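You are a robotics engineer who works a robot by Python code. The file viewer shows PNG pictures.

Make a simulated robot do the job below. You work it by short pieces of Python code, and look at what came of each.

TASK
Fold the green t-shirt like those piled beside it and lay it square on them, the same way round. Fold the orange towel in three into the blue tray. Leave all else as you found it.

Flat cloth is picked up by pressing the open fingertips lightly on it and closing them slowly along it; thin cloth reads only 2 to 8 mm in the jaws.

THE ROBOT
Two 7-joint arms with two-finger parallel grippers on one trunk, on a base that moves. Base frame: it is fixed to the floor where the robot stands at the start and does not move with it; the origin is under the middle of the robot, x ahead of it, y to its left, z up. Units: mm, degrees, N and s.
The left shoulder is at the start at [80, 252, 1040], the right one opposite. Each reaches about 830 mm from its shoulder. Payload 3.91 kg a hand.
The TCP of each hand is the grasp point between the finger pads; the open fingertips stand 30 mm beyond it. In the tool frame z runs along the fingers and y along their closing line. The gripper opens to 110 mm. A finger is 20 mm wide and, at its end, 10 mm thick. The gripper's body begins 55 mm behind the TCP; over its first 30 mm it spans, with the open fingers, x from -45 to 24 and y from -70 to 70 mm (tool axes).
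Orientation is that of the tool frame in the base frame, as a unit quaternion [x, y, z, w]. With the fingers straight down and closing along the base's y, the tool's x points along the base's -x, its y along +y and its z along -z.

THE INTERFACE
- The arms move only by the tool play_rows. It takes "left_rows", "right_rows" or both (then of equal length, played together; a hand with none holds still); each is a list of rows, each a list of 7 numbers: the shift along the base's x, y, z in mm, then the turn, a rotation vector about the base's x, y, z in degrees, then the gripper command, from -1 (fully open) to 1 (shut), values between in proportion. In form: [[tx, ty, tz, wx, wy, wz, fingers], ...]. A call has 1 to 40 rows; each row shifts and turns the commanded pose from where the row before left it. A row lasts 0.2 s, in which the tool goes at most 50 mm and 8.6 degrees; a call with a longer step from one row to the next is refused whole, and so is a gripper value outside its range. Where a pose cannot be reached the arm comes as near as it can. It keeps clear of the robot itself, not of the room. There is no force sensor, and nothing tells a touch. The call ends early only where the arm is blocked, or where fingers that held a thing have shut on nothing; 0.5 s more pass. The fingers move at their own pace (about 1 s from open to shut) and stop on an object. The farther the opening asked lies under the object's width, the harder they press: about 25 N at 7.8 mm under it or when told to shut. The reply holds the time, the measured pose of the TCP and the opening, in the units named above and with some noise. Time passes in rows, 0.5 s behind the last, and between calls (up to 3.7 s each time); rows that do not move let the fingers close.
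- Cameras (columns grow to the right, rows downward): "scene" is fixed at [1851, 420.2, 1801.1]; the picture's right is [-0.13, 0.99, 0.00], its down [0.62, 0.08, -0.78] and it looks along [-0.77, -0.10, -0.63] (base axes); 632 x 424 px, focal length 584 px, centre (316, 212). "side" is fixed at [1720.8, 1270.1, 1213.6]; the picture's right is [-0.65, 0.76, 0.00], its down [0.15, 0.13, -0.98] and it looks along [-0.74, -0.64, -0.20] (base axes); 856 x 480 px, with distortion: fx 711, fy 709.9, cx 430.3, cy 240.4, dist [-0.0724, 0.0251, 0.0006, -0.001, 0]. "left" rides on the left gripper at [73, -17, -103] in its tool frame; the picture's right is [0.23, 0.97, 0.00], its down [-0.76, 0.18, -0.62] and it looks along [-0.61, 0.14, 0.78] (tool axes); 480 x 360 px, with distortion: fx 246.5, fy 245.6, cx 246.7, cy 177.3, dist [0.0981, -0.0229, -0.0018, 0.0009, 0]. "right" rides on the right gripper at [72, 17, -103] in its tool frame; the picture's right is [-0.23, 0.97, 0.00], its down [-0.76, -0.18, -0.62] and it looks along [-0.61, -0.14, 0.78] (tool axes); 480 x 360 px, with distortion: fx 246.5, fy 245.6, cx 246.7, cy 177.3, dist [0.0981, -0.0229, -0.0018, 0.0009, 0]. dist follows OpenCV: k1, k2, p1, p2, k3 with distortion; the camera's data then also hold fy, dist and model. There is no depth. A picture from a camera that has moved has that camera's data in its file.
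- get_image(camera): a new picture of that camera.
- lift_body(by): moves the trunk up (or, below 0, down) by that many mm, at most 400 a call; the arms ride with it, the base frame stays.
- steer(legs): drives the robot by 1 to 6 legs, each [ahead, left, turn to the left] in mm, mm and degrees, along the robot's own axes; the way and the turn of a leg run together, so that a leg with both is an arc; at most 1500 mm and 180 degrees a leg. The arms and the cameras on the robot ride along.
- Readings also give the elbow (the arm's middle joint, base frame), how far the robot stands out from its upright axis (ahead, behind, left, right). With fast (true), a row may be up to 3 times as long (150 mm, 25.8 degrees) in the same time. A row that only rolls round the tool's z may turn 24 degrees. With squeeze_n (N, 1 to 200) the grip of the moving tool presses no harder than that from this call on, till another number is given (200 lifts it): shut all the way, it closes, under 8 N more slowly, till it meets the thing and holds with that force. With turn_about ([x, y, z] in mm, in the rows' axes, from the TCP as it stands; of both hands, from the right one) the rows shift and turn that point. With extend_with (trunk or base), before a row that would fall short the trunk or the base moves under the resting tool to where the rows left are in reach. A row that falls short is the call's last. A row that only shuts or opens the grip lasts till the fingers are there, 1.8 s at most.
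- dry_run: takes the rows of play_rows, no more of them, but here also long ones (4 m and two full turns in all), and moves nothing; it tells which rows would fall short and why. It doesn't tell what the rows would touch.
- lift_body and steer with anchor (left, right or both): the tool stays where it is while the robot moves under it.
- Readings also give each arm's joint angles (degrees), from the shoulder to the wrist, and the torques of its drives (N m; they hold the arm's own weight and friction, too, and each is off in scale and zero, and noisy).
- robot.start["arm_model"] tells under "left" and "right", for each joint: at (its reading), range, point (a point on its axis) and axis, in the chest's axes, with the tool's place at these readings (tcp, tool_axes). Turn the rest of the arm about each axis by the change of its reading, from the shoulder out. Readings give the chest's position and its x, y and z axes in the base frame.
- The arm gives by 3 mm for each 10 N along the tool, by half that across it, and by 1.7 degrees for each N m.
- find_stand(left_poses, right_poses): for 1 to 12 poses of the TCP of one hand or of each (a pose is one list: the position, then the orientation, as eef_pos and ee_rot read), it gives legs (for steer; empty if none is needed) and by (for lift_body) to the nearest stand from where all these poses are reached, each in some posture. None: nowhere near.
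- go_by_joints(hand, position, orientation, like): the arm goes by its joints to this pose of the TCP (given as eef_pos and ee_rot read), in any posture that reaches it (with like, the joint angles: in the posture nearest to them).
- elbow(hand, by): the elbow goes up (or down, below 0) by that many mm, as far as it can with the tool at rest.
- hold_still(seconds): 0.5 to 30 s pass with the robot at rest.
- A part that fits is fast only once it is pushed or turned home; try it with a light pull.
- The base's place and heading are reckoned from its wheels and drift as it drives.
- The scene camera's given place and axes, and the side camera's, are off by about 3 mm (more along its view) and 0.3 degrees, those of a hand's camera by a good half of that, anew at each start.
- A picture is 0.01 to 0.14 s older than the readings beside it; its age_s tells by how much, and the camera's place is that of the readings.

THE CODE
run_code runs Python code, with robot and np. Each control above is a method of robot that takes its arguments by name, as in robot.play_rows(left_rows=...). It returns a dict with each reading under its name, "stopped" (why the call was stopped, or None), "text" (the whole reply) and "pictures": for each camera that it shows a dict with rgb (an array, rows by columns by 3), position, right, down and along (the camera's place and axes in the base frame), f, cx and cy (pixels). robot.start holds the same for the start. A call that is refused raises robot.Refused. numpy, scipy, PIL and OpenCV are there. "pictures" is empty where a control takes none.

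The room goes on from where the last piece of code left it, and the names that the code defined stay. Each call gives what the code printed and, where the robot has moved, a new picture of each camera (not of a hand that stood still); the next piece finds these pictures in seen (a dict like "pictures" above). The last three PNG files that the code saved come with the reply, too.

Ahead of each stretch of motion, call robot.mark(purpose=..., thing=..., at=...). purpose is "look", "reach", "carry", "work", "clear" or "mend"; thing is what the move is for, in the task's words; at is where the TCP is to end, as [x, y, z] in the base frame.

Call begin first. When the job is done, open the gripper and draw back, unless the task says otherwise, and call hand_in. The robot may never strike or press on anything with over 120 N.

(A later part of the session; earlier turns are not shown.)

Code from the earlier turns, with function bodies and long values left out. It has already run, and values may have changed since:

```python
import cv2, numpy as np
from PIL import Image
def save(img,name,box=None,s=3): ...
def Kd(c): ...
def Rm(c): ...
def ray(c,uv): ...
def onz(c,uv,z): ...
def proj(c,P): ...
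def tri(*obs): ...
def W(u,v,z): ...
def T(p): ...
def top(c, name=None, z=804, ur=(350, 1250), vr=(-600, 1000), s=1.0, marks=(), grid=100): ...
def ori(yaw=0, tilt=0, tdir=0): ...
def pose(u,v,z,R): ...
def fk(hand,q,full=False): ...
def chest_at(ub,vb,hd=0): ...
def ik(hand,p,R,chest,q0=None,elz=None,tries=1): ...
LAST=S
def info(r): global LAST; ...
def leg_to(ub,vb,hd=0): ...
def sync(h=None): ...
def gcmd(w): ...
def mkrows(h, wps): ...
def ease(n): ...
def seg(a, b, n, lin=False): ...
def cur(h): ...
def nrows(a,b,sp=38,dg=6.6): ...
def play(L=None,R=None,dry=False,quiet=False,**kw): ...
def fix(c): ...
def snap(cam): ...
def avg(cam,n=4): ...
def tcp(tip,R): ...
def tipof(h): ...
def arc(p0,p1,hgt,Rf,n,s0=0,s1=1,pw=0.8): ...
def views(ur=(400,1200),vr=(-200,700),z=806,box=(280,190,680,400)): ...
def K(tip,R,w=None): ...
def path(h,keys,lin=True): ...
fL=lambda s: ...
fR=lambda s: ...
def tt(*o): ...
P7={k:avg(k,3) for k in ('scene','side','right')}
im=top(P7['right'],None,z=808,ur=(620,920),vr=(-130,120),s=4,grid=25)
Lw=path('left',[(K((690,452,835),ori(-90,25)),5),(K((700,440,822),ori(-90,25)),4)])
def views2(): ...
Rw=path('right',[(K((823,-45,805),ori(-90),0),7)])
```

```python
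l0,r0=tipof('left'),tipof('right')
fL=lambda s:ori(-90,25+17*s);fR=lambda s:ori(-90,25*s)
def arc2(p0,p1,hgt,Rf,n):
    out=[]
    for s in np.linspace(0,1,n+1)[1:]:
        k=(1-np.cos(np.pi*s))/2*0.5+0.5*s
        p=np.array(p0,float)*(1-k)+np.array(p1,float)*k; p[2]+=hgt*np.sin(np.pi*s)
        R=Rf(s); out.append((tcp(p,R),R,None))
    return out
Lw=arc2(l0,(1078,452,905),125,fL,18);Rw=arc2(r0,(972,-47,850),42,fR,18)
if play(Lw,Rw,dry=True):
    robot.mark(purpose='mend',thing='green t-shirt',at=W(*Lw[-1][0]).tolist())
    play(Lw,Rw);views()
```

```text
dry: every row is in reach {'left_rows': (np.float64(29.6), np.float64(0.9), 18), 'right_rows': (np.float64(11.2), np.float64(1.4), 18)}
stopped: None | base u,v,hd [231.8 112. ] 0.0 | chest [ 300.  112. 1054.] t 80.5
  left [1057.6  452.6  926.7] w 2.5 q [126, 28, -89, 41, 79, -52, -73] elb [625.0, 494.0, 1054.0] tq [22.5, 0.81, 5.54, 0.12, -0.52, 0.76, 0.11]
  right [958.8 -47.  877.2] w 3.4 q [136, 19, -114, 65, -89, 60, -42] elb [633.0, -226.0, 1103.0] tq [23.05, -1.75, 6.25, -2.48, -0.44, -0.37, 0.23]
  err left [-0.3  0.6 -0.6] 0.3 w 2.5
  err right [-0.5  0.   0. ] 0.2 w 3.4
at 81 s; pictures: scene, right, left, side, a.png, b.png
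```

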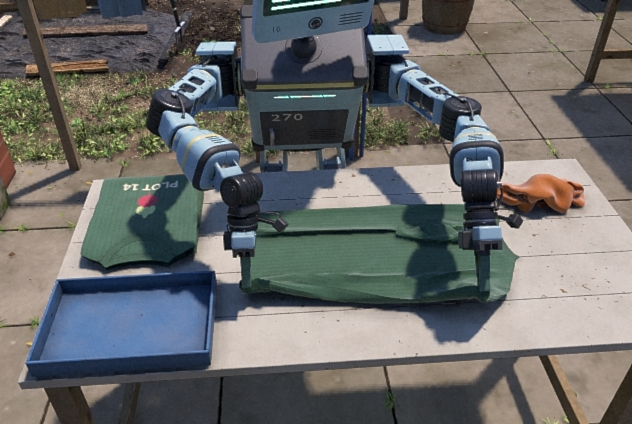

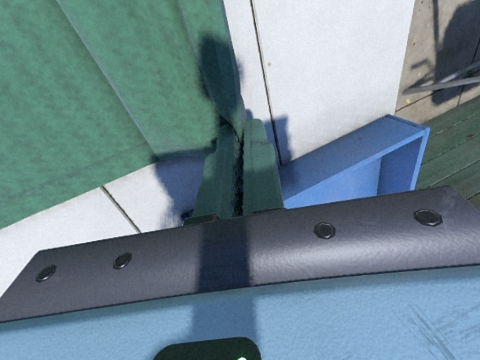

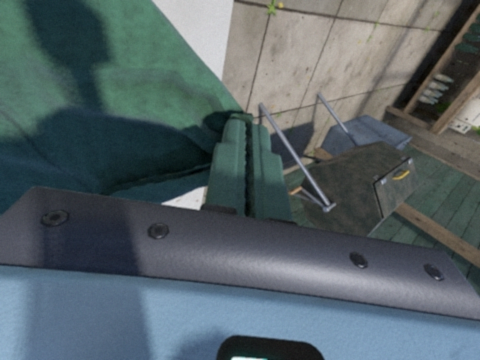

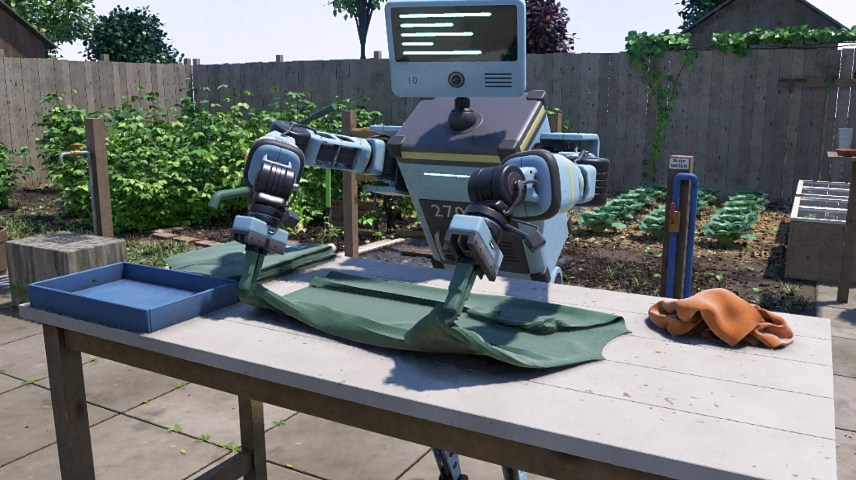

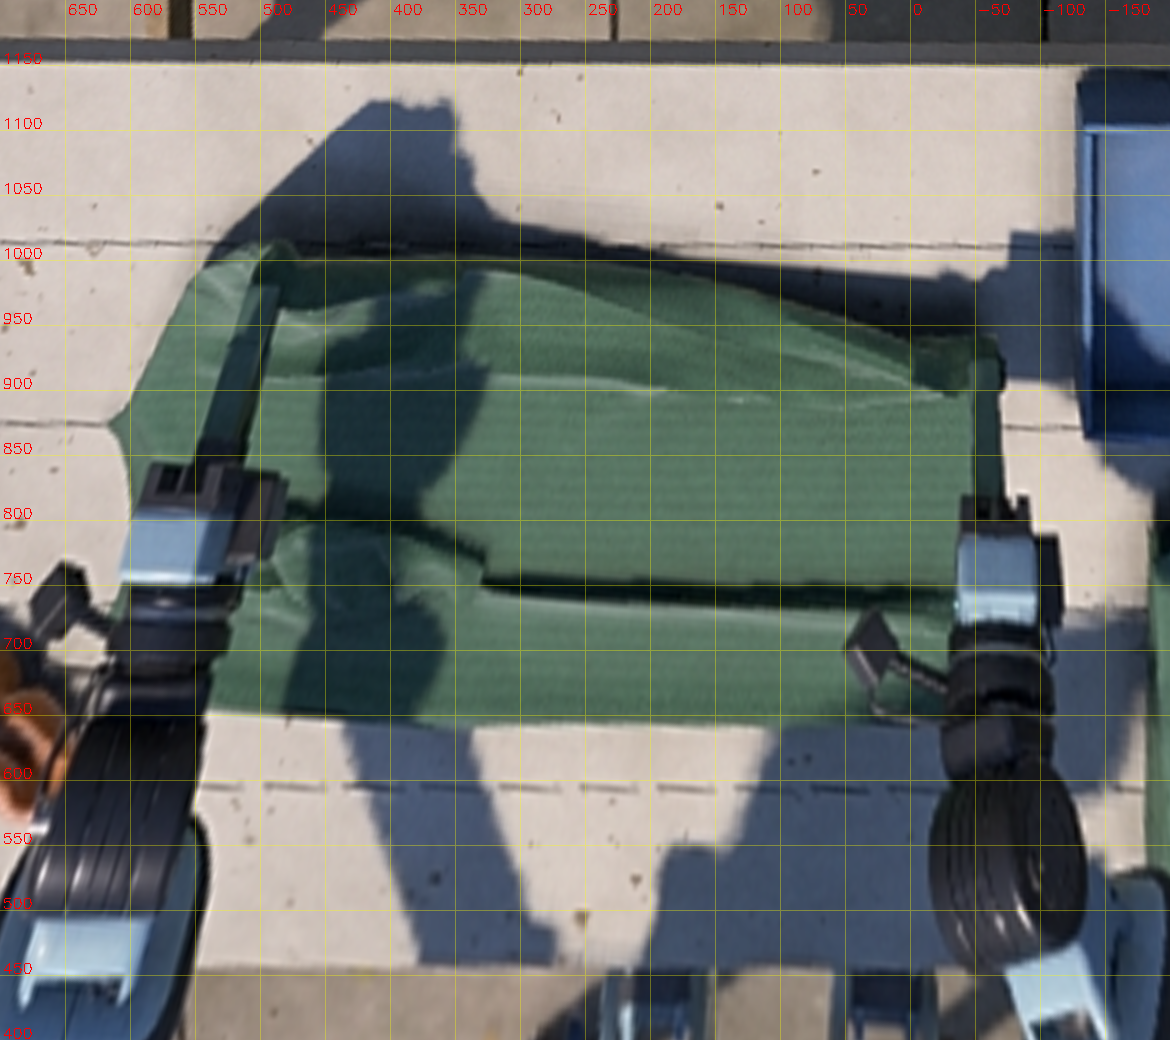

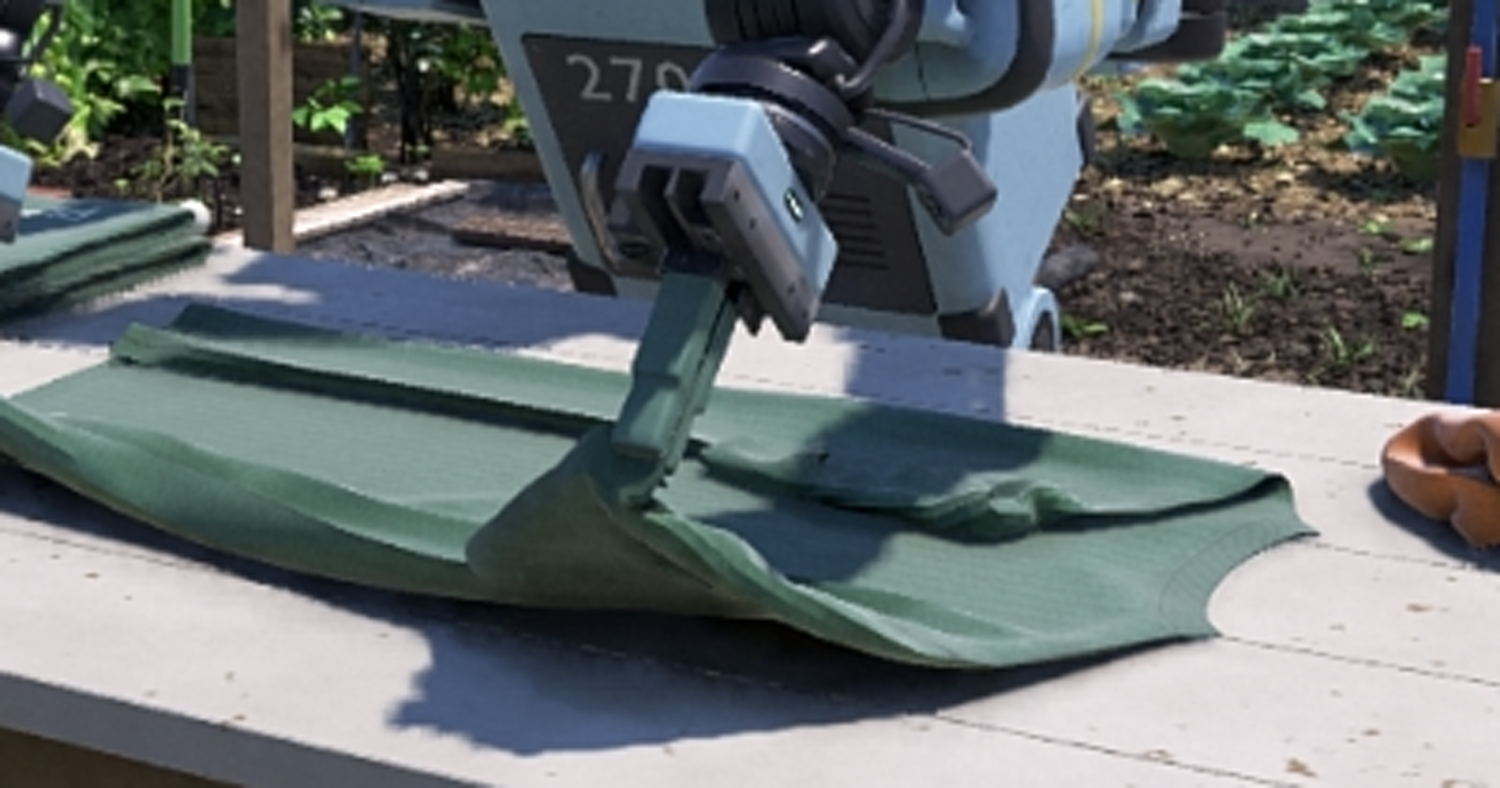

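```python
Lw=path('left',[(K((1020,460,885),ori(-90,40)),4),(K((930,464,888),ori(-90,38)),5),(K((840,464,885),ori(-90,36)),5)])
Rw=path('right',[(K((955,-47,848),ori(-90,28)),4),(K((922,-47,852),ori(-90,34)),5),(K((888,-47,848),ori(-90,40)),5)])
if play(Lw,Rw,dry=True):
    play(Lw,Rw);views2()
```

```text
dry: every row is in reach {'left_rows': (np.float64(17.9), np.float64(0.5), 14), 'right_rows': (np.float64(7.4), np.float64(1.2), 14)}
stopped: None | base u,v,hd [231.8 112. ] 0.0 | chest [ 300.  111. 1052.] t 84.3
  left [822.8 464.1 909.3] w 2.5 q [130, 68, -94, 113, 66, -66, -39] elb [472.0, 659.0, 1057.0] tq [12.98, -1.06, 8.23, -0.54, -0.62, 0.49, 0.07]
  right [868.7 -46.3 871.6] w 3.4 q [143, 32, -120, 104, -122, 58, -4] elb [599.0, -294.0, 1126.0] tq [19.2, -2.27, 7.23, -1.62, -0.91, 0.09, 0.33]
  err left [0.4 0.1 0. ] 0.4 w 2.5
  err right [0.  0.7 0.6] 0.4 w 3.4
at 85 s; pictures: scene, right, left, side, a.png, b.png
```

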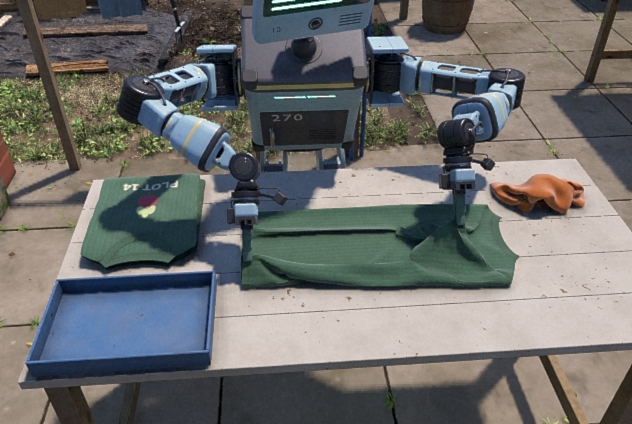

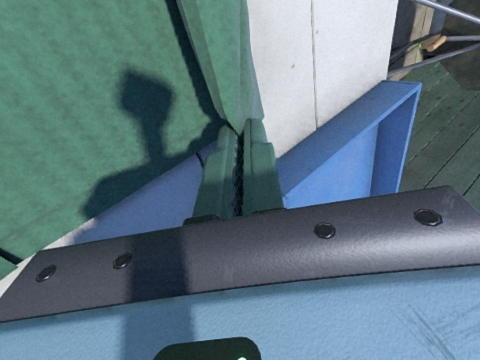

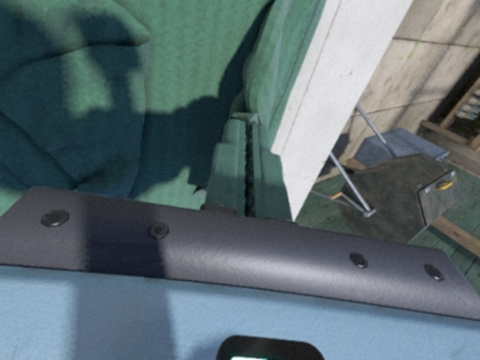

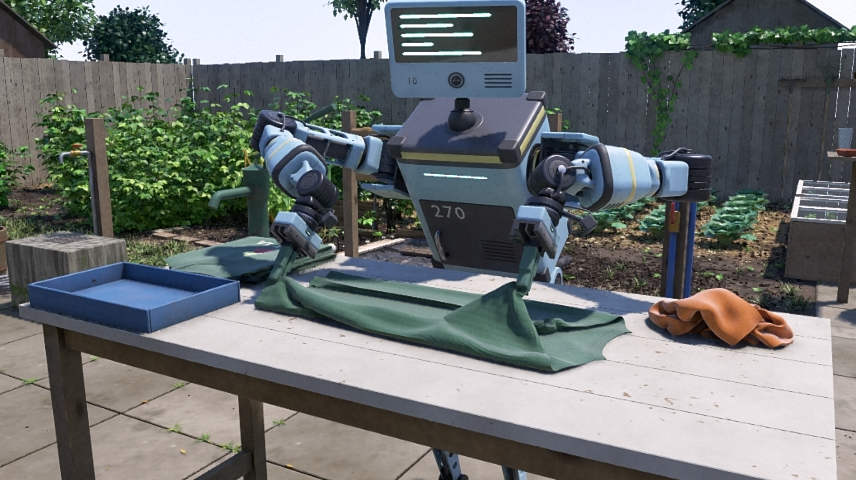

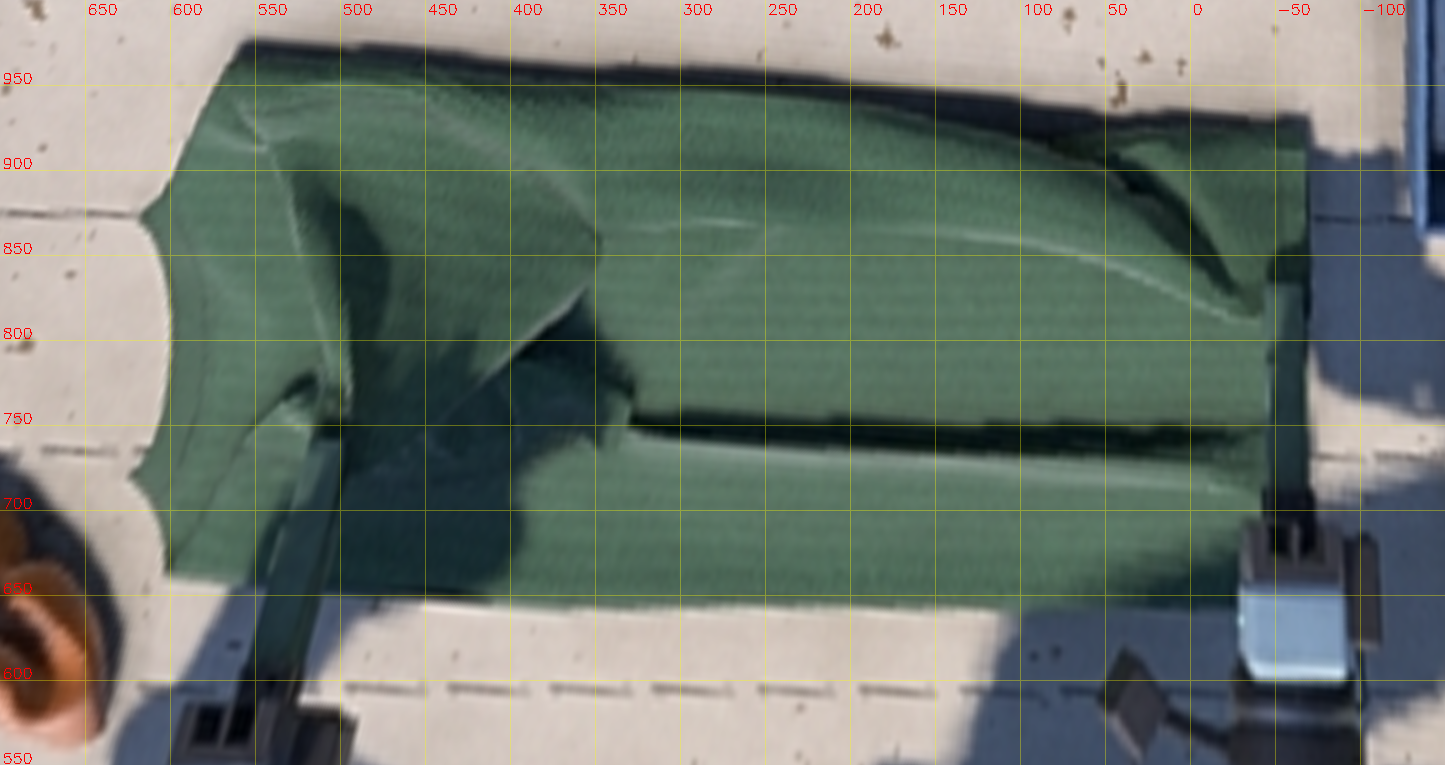

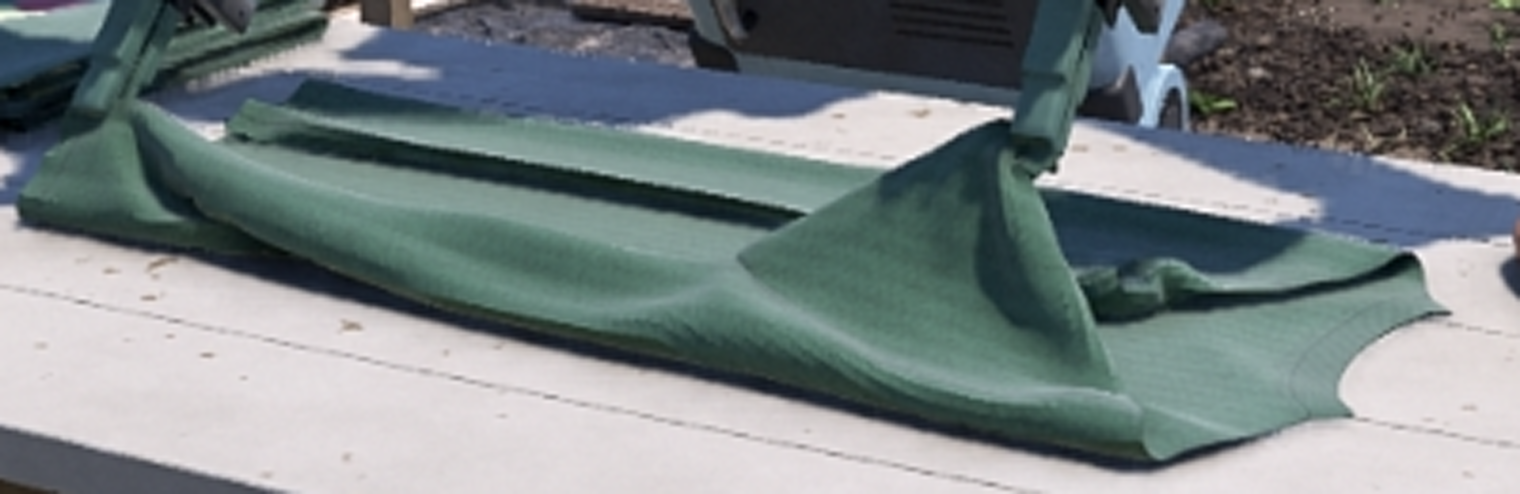

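```python
Lw=path('left',[(K((775,464,868),ori(-90,36)),4),(K((728,464,836),ori(-90,36)),4)])
Rw=path('right',[(K((862,-52,842),ori(-90,44)),4),(K((842,-55,822),ori(-90,46)),4)])
if play(Lw,Rw,dry=True):
    play(Lw,Rw);views2()
```

```text
dry: every row is in reach {'left_rows': (np.float64(16.8), np.float64(0.0), 8), 'right_rows': (np.float64(7.4), np.float64(1.0), 8)}
stopped: None | base u,v,hd [231.9 112. ] 0.0 | chest [ 300.  112. 1053.] t 87.1
  left [711.  464.2 860.3] w 2.5 q [123, 83, -96, 135, 54, -66, -29] elb [390.0, 690.0, 1039.0] tq [8.33, 1.05, 6.9, 0.17, -0.66, 0.53, 0.06]
  right [820.3 -54.5 842.3] w 3.4 q [140, 36, -122, 117, -139, 63, 10] elb [591.0, -317.0, 1107.0] tq [18.59, -1.79, 7.19, -1.54, -0.75, 0.1, 0.15]
  err left [0.6 0.2 0. ] 0.2 w 2.5
  err right [-0.1  0.5 -0.5] 0.3 w 3.4
at 88 s; pictures: scene, right, left, side, a.png, b.png
```

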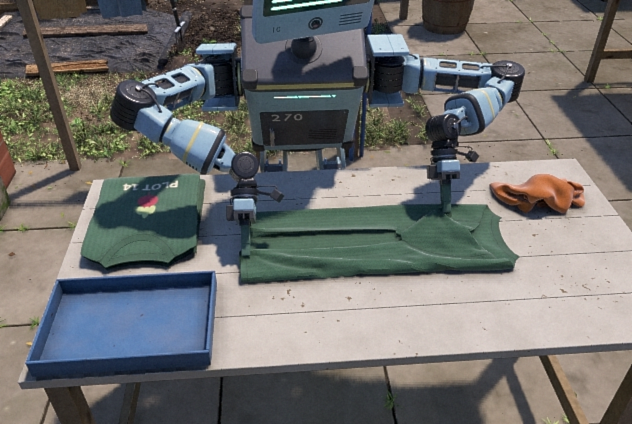

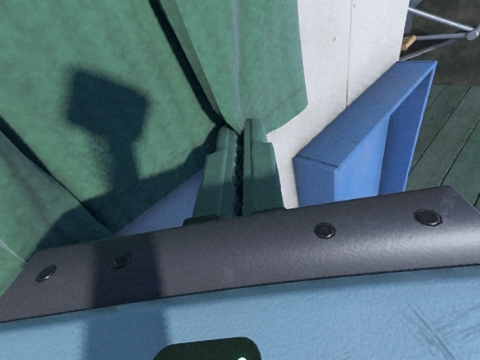

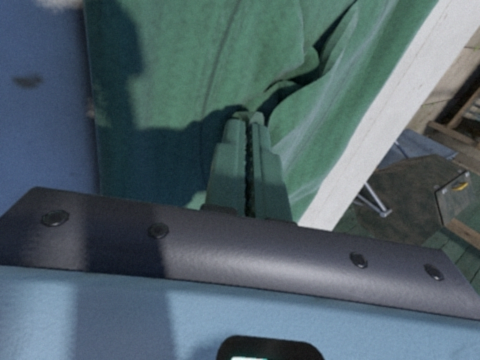

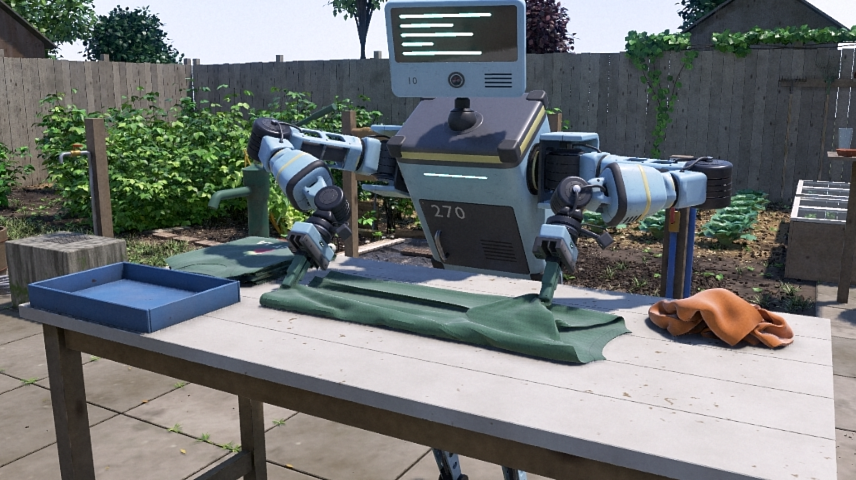

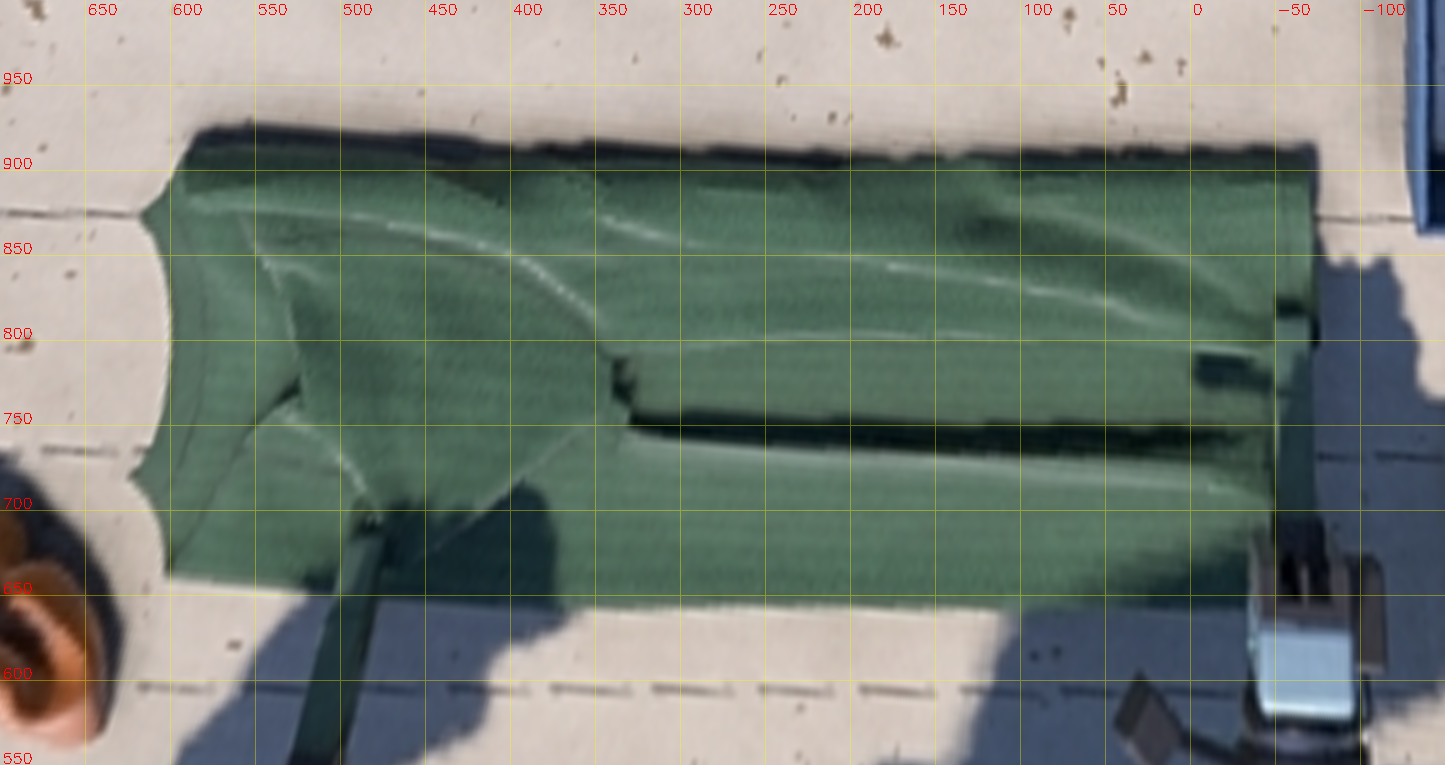

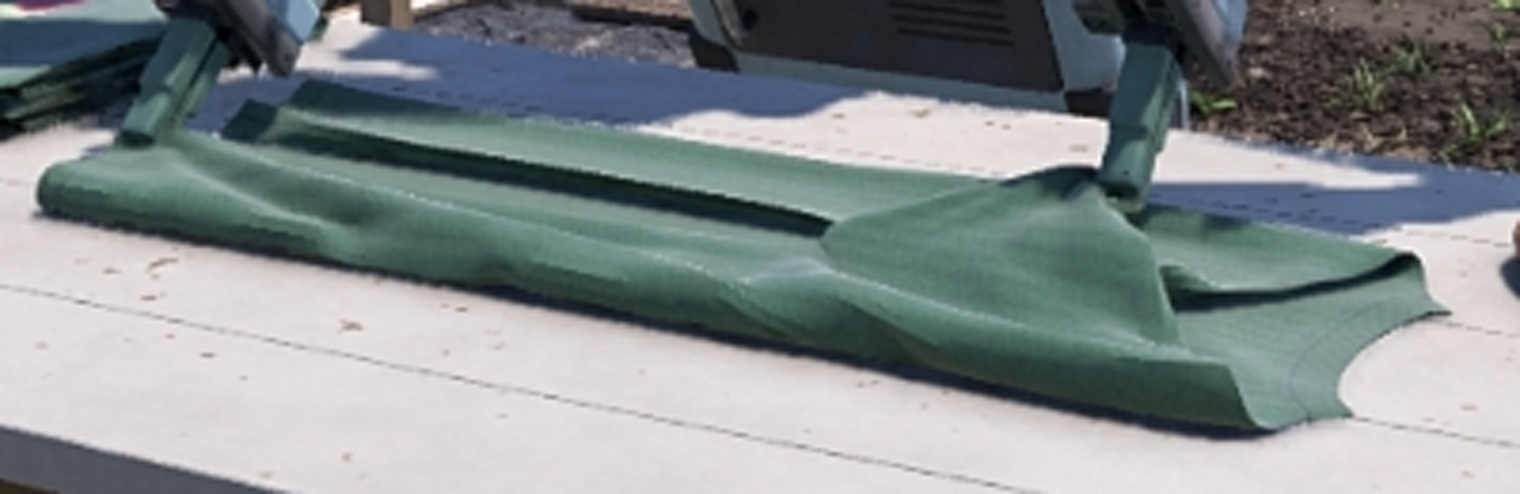

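```python
L2=path('left',[(K((727,464,824),ori(-90,32)),2),(K((724,464,826),ori(-90,26),24),2),(K((700,464,821),ori(-90,8)),4),(K((675,464,821),ori(-90,0)),3),(K((690,450,900),ori(-90,0)),3)])
R2=path('right',[(K((843,-55,817),ori(-90,42)),2),(K((840,-55,821),ori(-90,34),24),2),(K((816,-55,816),ori(-90,12)),4),(K((782,-55,815),ori(-90,0)),3),(K((770,-55,900),ori(-90,0)),3)])
if play(L2,R2,dry=True):
    robot.mark(purpose='clear',thing='green t-shirt',at=W(*L2[-1][0]).tolist())
    play(L2,R2);views2()
```

```text
dry: every row is in reach {'left_rows': (np.float64(27.2), np.float64(4.5), 14), 'right_rows': (np.float64(28.6), np.float64(5.5), 14)}
stopped: None | base u,v,hd [231.8 112. ] 0.0 | chest [ 300.  112. 1054.] t 91.0
  left [689.8 449.9 930.5] w 24.4 q [136, 68, -91, 116, 99, -98, -41] elb [467.0, 660.0, 1075.0] tq [12.31, -0.98, 7.51, -1.51, -0.24, 0.04, 0.09]
  right [769.9 -54.3 930.2] w 24.1 q [150, 33, -113, 97, -69, 80, -32] elb [584.0, -298.0, 1163.0] tq [19.12, -2.67, 7.31, -2.43, 0.12, 0.0, 0.15]
  err left [-0.2 -0.1  0.5] 0.3 w 24.4
  err right [-0.1  0.7  0.2] 0.3 w 24.1
at 91 s; pictures: scene, right, left, side, a.png, b.png
```

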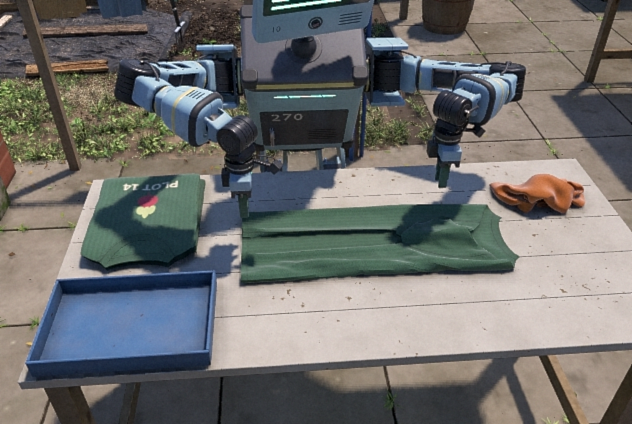

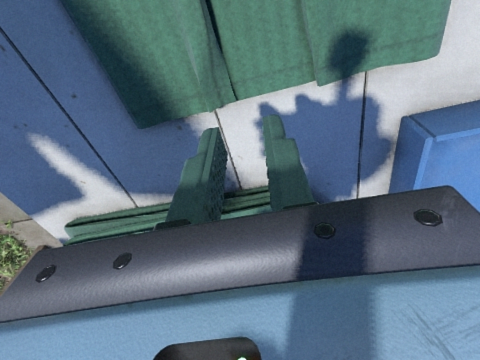

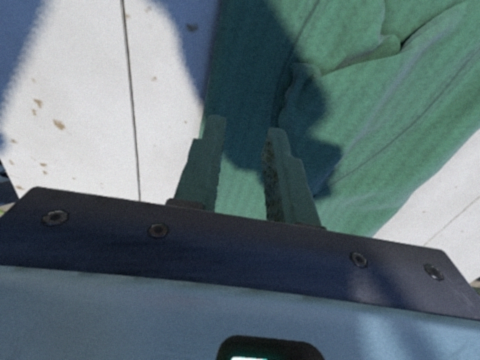

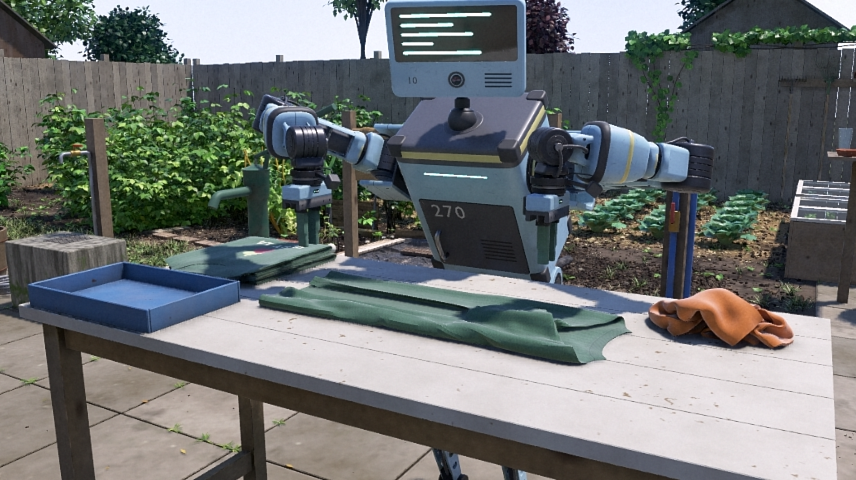

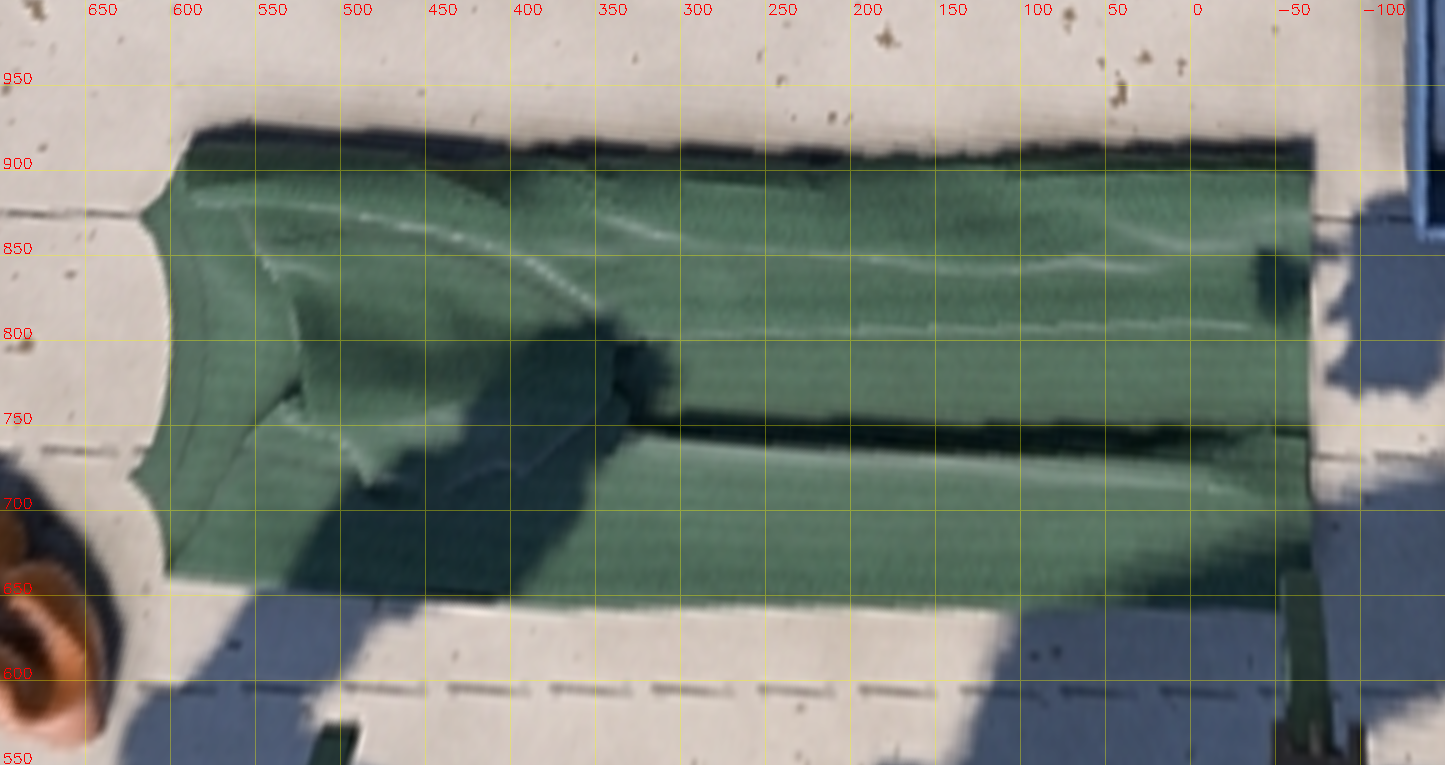

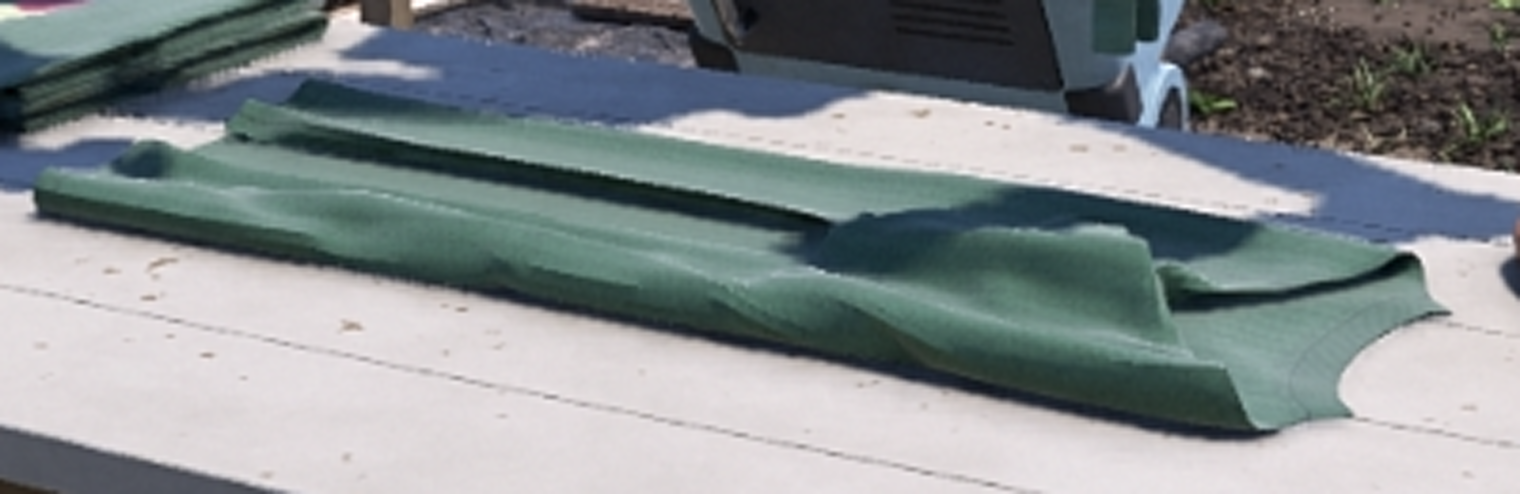

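```python
for h,u in (('left',872),('right',685)):
    q=LAST[h+'_joint angles']
    for vb,v,z,t in ((70,-45,803,0),(70,105,955,8),(390,425,955,8),(390,550,825,30)):
        R=ori(-180,t,-90);q,e,el=ik(h,W(*tcp((u,v,z),R)),R,chest_at(290,vb),q,elz=1090);print(h,q.round(),round(e,1),el.round())
robot.mark(purpose='reach',thing='green t-shirt',at=W(872,-45,880).tolist())
r=robot.steer(legs=[leg_to(292,70)]);info(r);sync()
Lw=path('left',[(K((872,-42,860),ori(-180),40),16)],False);Rw=path('right',[(K((685,-42,860),ori(-180),40),16)],False)
if play(Lw,Rw,dry=True):
    play(Lw,Rw)
    top(snap('right'),'a.png',z=806,ur=(600,900),vr=(-200,100),s=3,grid=50)
    top(snap('left'),'b.png',z=804,ur=(750,1050),vr=(-200,100),s=3,grid=50)
```

```text
left [ 131.  -20. -114.   38.  115.  -80. -126.] 0.0 [ 673.  187. 1066.]
left [ 132.   14.  -79.   72.   98.  -98. -120.] 0.0 [ 695.  376. 1093.]
left [ 132.   14.  -79.   72.   98.  -98. -120.] 0.0 [ 695.  696. 1093.]
left [ 134.   42. -110.   88.  123.  -58. -146.] 0.0 [ 633.  846. 1078.]
right [ 134.   35. -105.  126.  -88.   78.   90.] 0.0 [ 655. -345. 1087.]
right [133.   2. -76.  98. -78. 111.  98.] 0.0 [ 698. -164. 1100.]
right [133.   2. -76.  98. -78. 111.  98.] 0.0 [ 698.  156. 1100.]
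right [121. -23. -90.  69. -92. 112.  92.] 40.8 [ 664.  298. 1028.]
stopped: None | base u,v,hd [294.6  70.9] -0.1 | chest [ 360.   70. 1054.] t 92.6
  left [749.7 409.  929.9] w 24.4 q [136, 68, -91, 116, 99, -97, -41] elb [527.0, 619.0, 1075.0] tq [11.48, -2.01, 7.14, -1.34, -0.29, 0.19, 0.14]
  right [829.7 -95.7 929.9] w 24.1 q [150, 33, -113, 97, -69, 80, -32] elb [645.0, -340.0, 1163.0] tq [18.67, -2.4, 7.42, -2.01, -0.03, -0.06, 0.21]
dry: left hand would fall short: row 16 (row 16: the arm would meet the robot's body; short by 8.0 mm and 1.0 degrees; no clear posture reaches the last pose from here; it does with the base 0.0 mm ahead and -100.0 to the left; it does with the tool turned by [-29.0, -6.0, 0.0] degrees about the base axes; with extend_with the robot looks for a place from which the rows are in reach) {'left_rows': (np.float64(36.5), np.float64(7.0), 16), 'right_rows': (np.float64(12.4), np.float64(7.0), 16)}
at 93 s; pictures: scene, right, left, side
```

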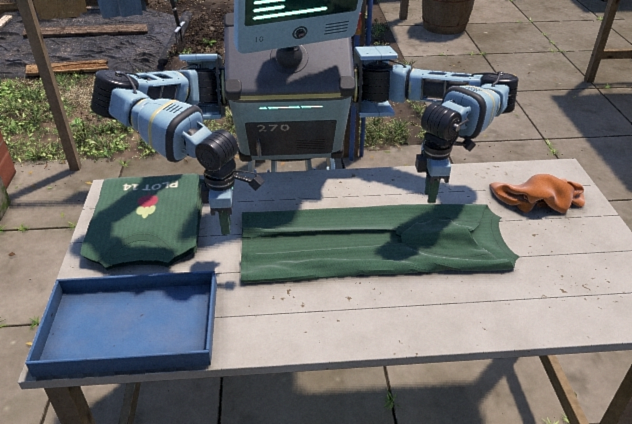

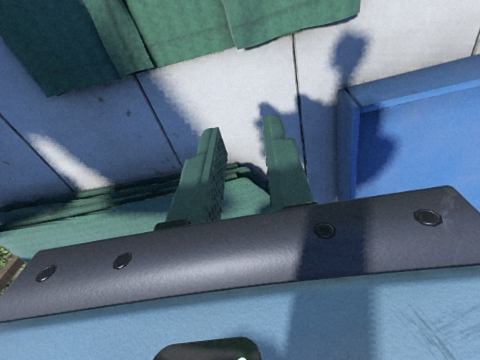

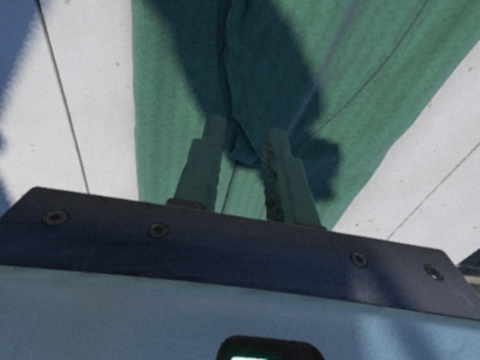

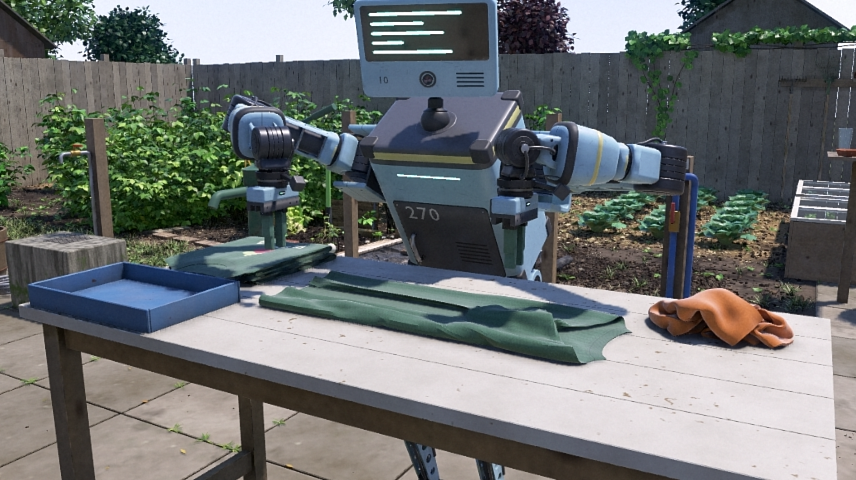

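```python
Lw=path('left',[(K((685,-42,860),ori(-180),40),16)],False);Rw=path('right',[(K((872,-42,860),ori(-180),40),16)],False)
if play(Lw,Rw,dry=True):
    robot.mark(purpose='reach',thing='green t-shirt',at=W(872,-42,890).tolist())
    play(Lw,Rw)
    top(snap('left'),'a.png',z=804,ur=(600,900),vr=(-200,100),s=3,grid=50)
    top(snap('right'),'b.png',z=807,ur=(750,1050),vr=(-200,100),s=3,grid=50)
```

```text
dry: every row is in reach {'left_rows': (np.float64(35.6), np.float64(7.0), 16), 'right_rows': (np.float64(6.2), np.float64(7.0), 16)}
stopped: None | base u,v,hd [294.8  70.8] -0.1 | chest [ 359.   70. 1060.] t 96.3
  left [684.8 -42.5 890.5] w 39.2 q [128, -4, -89, 94, 95, -90, -81] elb [704.0, 265.0, 1076.0] tq [15.05, 1.96, 8.08, -0.48, -0.32, 0.22, 0.18]
  right [872.8 -42.3 890.5] w 40.3 q [148, 18, -123, 83, -62, 71, 54] elb [676.0, -263.0, 1170.0] tq [20.74, -0.73, 6.17, -2.71, -0.02, -0.1, 0.1]
  err left [-0.2 -0.5  0.5] 0.2 w 39.2
  err right [ 0.8 -0.3  0.5] 0.1 w 40.3
at 96 s; pictures: scene, right, left, side, a.png, b.png
```

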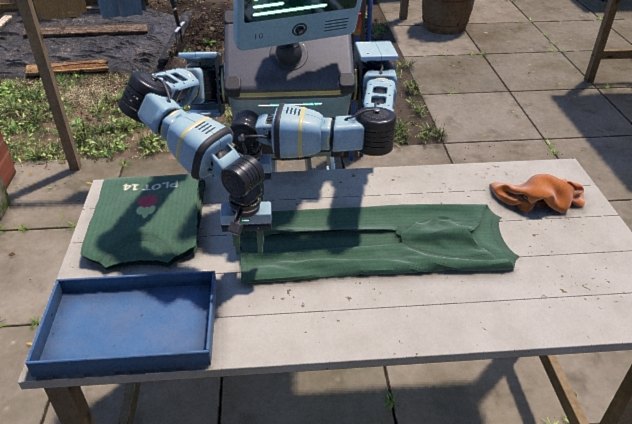

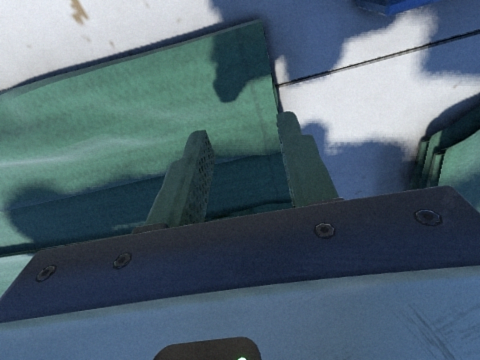

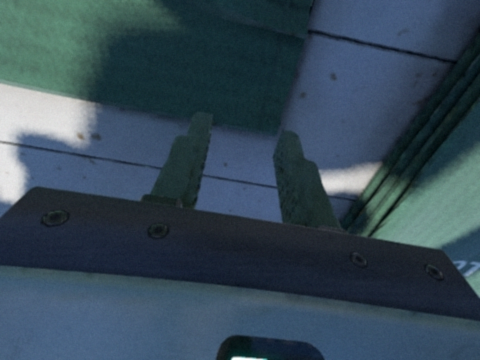

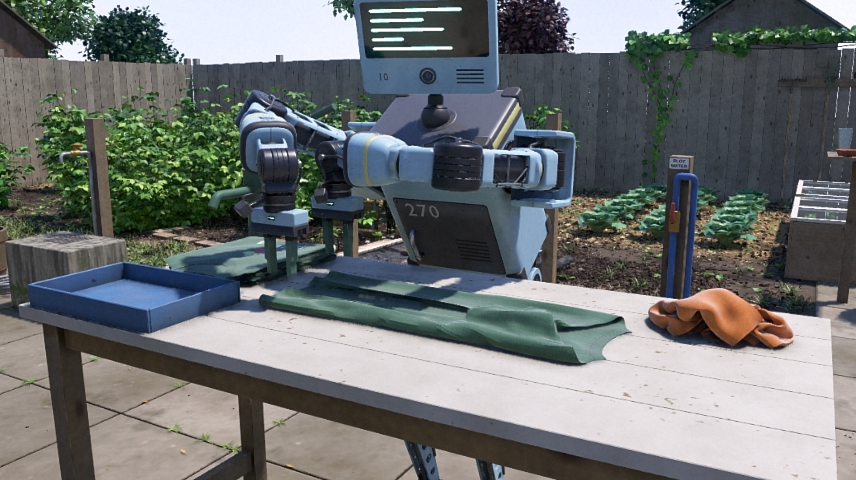

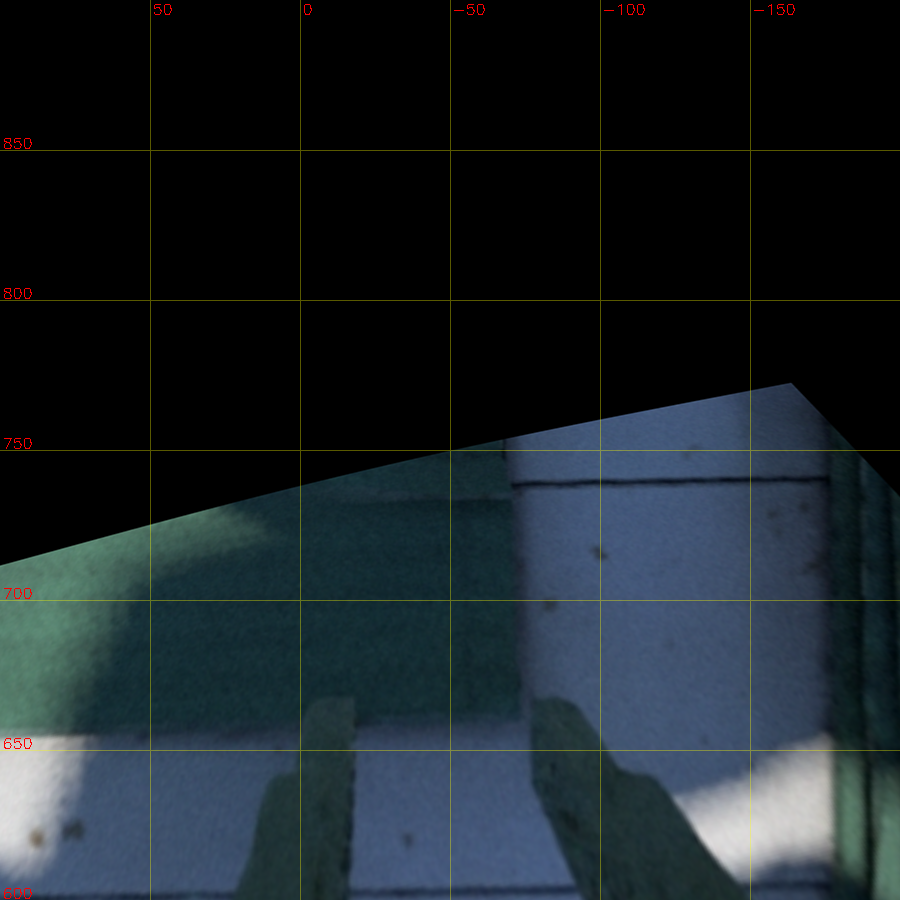

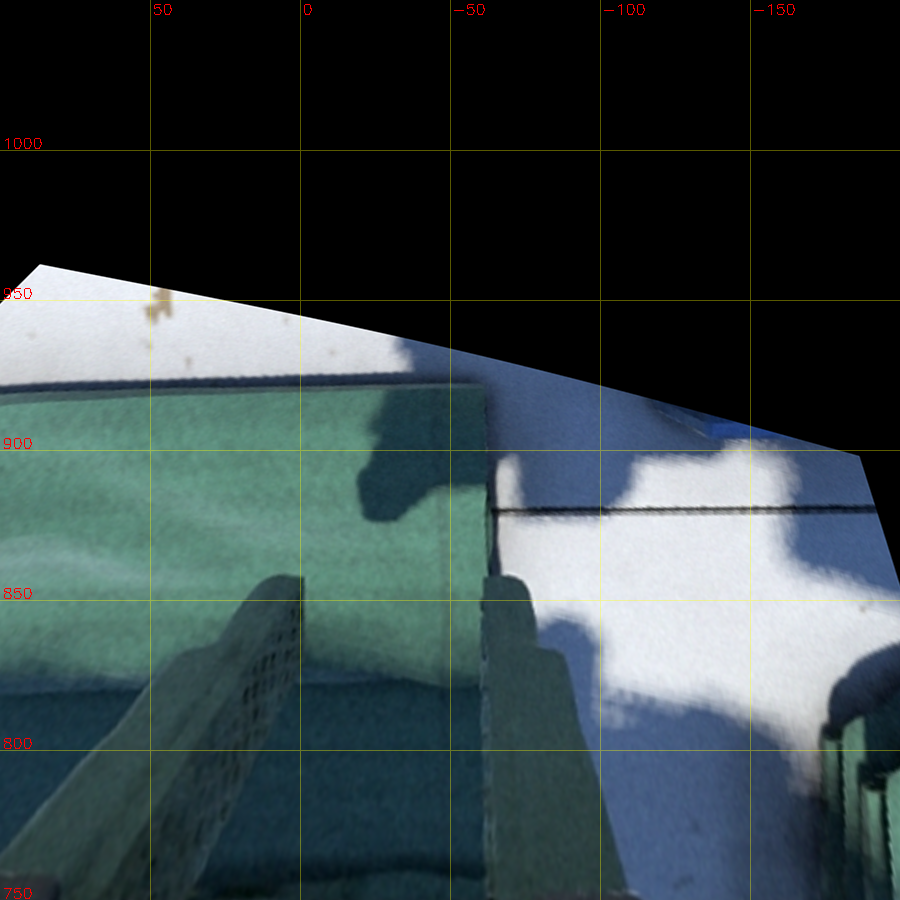

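```python
Lw=path('left',[(K((692,-42,822),ori(-180),46),3),(K((692,-42,800.5),ori(-180),46),3)]);Rw=path('right',[(K((880,-32,825),ori(-180),46),3),(K((880,-32,803),ori(-180),46),3)])
if play(Lw,Rw,dry=True): play(Lw,Rw)
```

```text
dry: every row is in reach {'left_rows': (np.float64(12.9), np.float64(0.0), 6), 'right_rows': (np.float64(12.4), np.float64(0.0), 6)}
stopped: None | base u,v,hd [294.8  70.8] -0.1 | chest [ 358.   70. 1060.] t 98.0
  left [692.1 -42.5 831. ] w 44.2 q [122, -4, -94, 93, 89, -86, -82] elb [705.0, 265.0, 1041.0] tq [15.14, 0.79, 7.25, 0.26, -0.19, 0.1, 0.15]
  right [880.1 -32.2 834.7] w 44.2 q [141, 15, -124, 80, -66, 66, 54] elb [690.0, -247.0, 1137.0] tq [20.45, -1.08, 5.99, -2.13, -0.04, -0.09, 0.19]
  err left [ 0.1 -0.5  0.5] 0.0 w 44.2
  err right [ 0.1 -0.2  1.7] 0.3 w 44.2
at 98 s; pictures: scene, right, left, side
```

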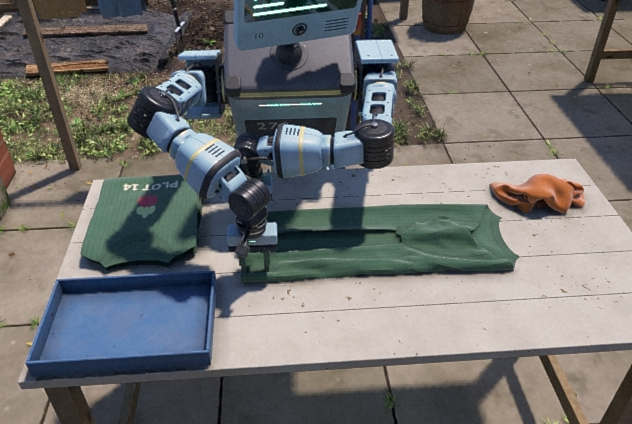

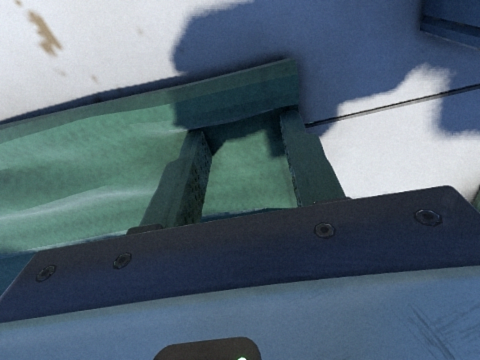

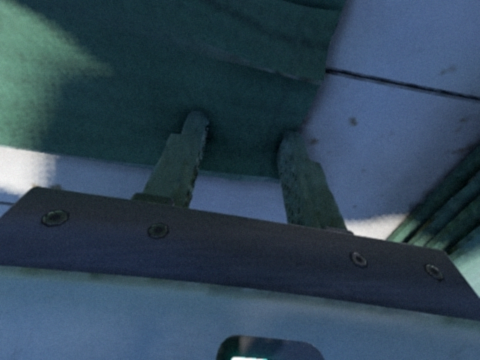

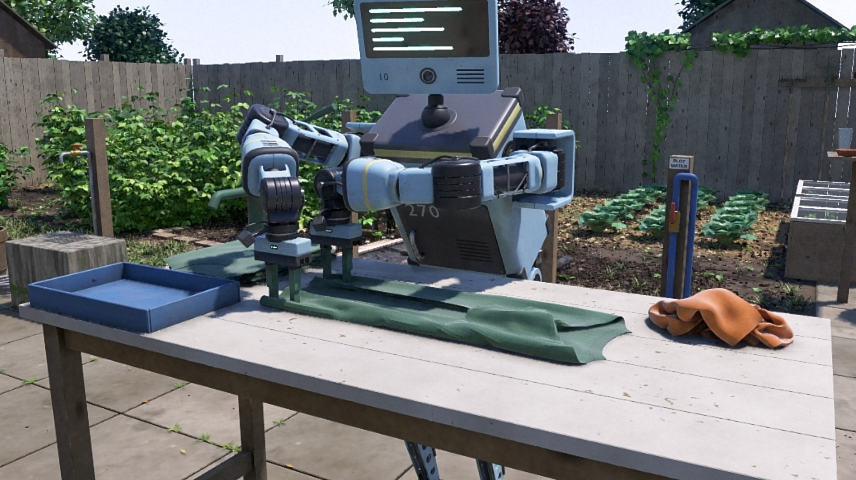

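```python
robot.mark(purpose='work',thing='green t-shirt',at=W(880,-15,833).tolist())
Lw=path('left',[(K((692,-42,798.8),ori(-180)),1),(K((692,-26,798.8),ori(-180),0),8)]);Rw=path('right',[(K((880,-32,802.8),ori(-180)),1),(K((880,-16,802.8),ori(-180),0),8)])
play(Lw+[Lw[-1]]*2,Rw+[Rw[-1]]*2)
save(snap('side')['rgb'],'b.png',(240,255,420,335),8)
```

```text
stopped: None | base u,v,hd [294.8  70.8] -0.1 | chest [ 358.   70. 1060.] t 100.3
  left [692.1 -27.2 830.8] w 8.7 q [122, -2, -94, 96, 88, -86, -82] elb [707.0, 281.0, 1042.0] tq [14.38, 0.88, 6.05, -0.07, -0.24, -0.25, 0.06]
  right [880.6 -16.6 834.4] w 6.4 q [141, 13, -123, 79, -66, 66, 55] elb [694.0, -236.0, 1135.0] tq [20.21, -1.23, 6.36, -2.47, 0.11, -0.21, 0.21]
  err left [ 0.1 -1.2  2. ] 0.4 w 8.7
  err right [ 0.6 -0.6  1.6] 0.4 w 6.4
at 100 s; pictures: scene, right, left, side, b.png
```

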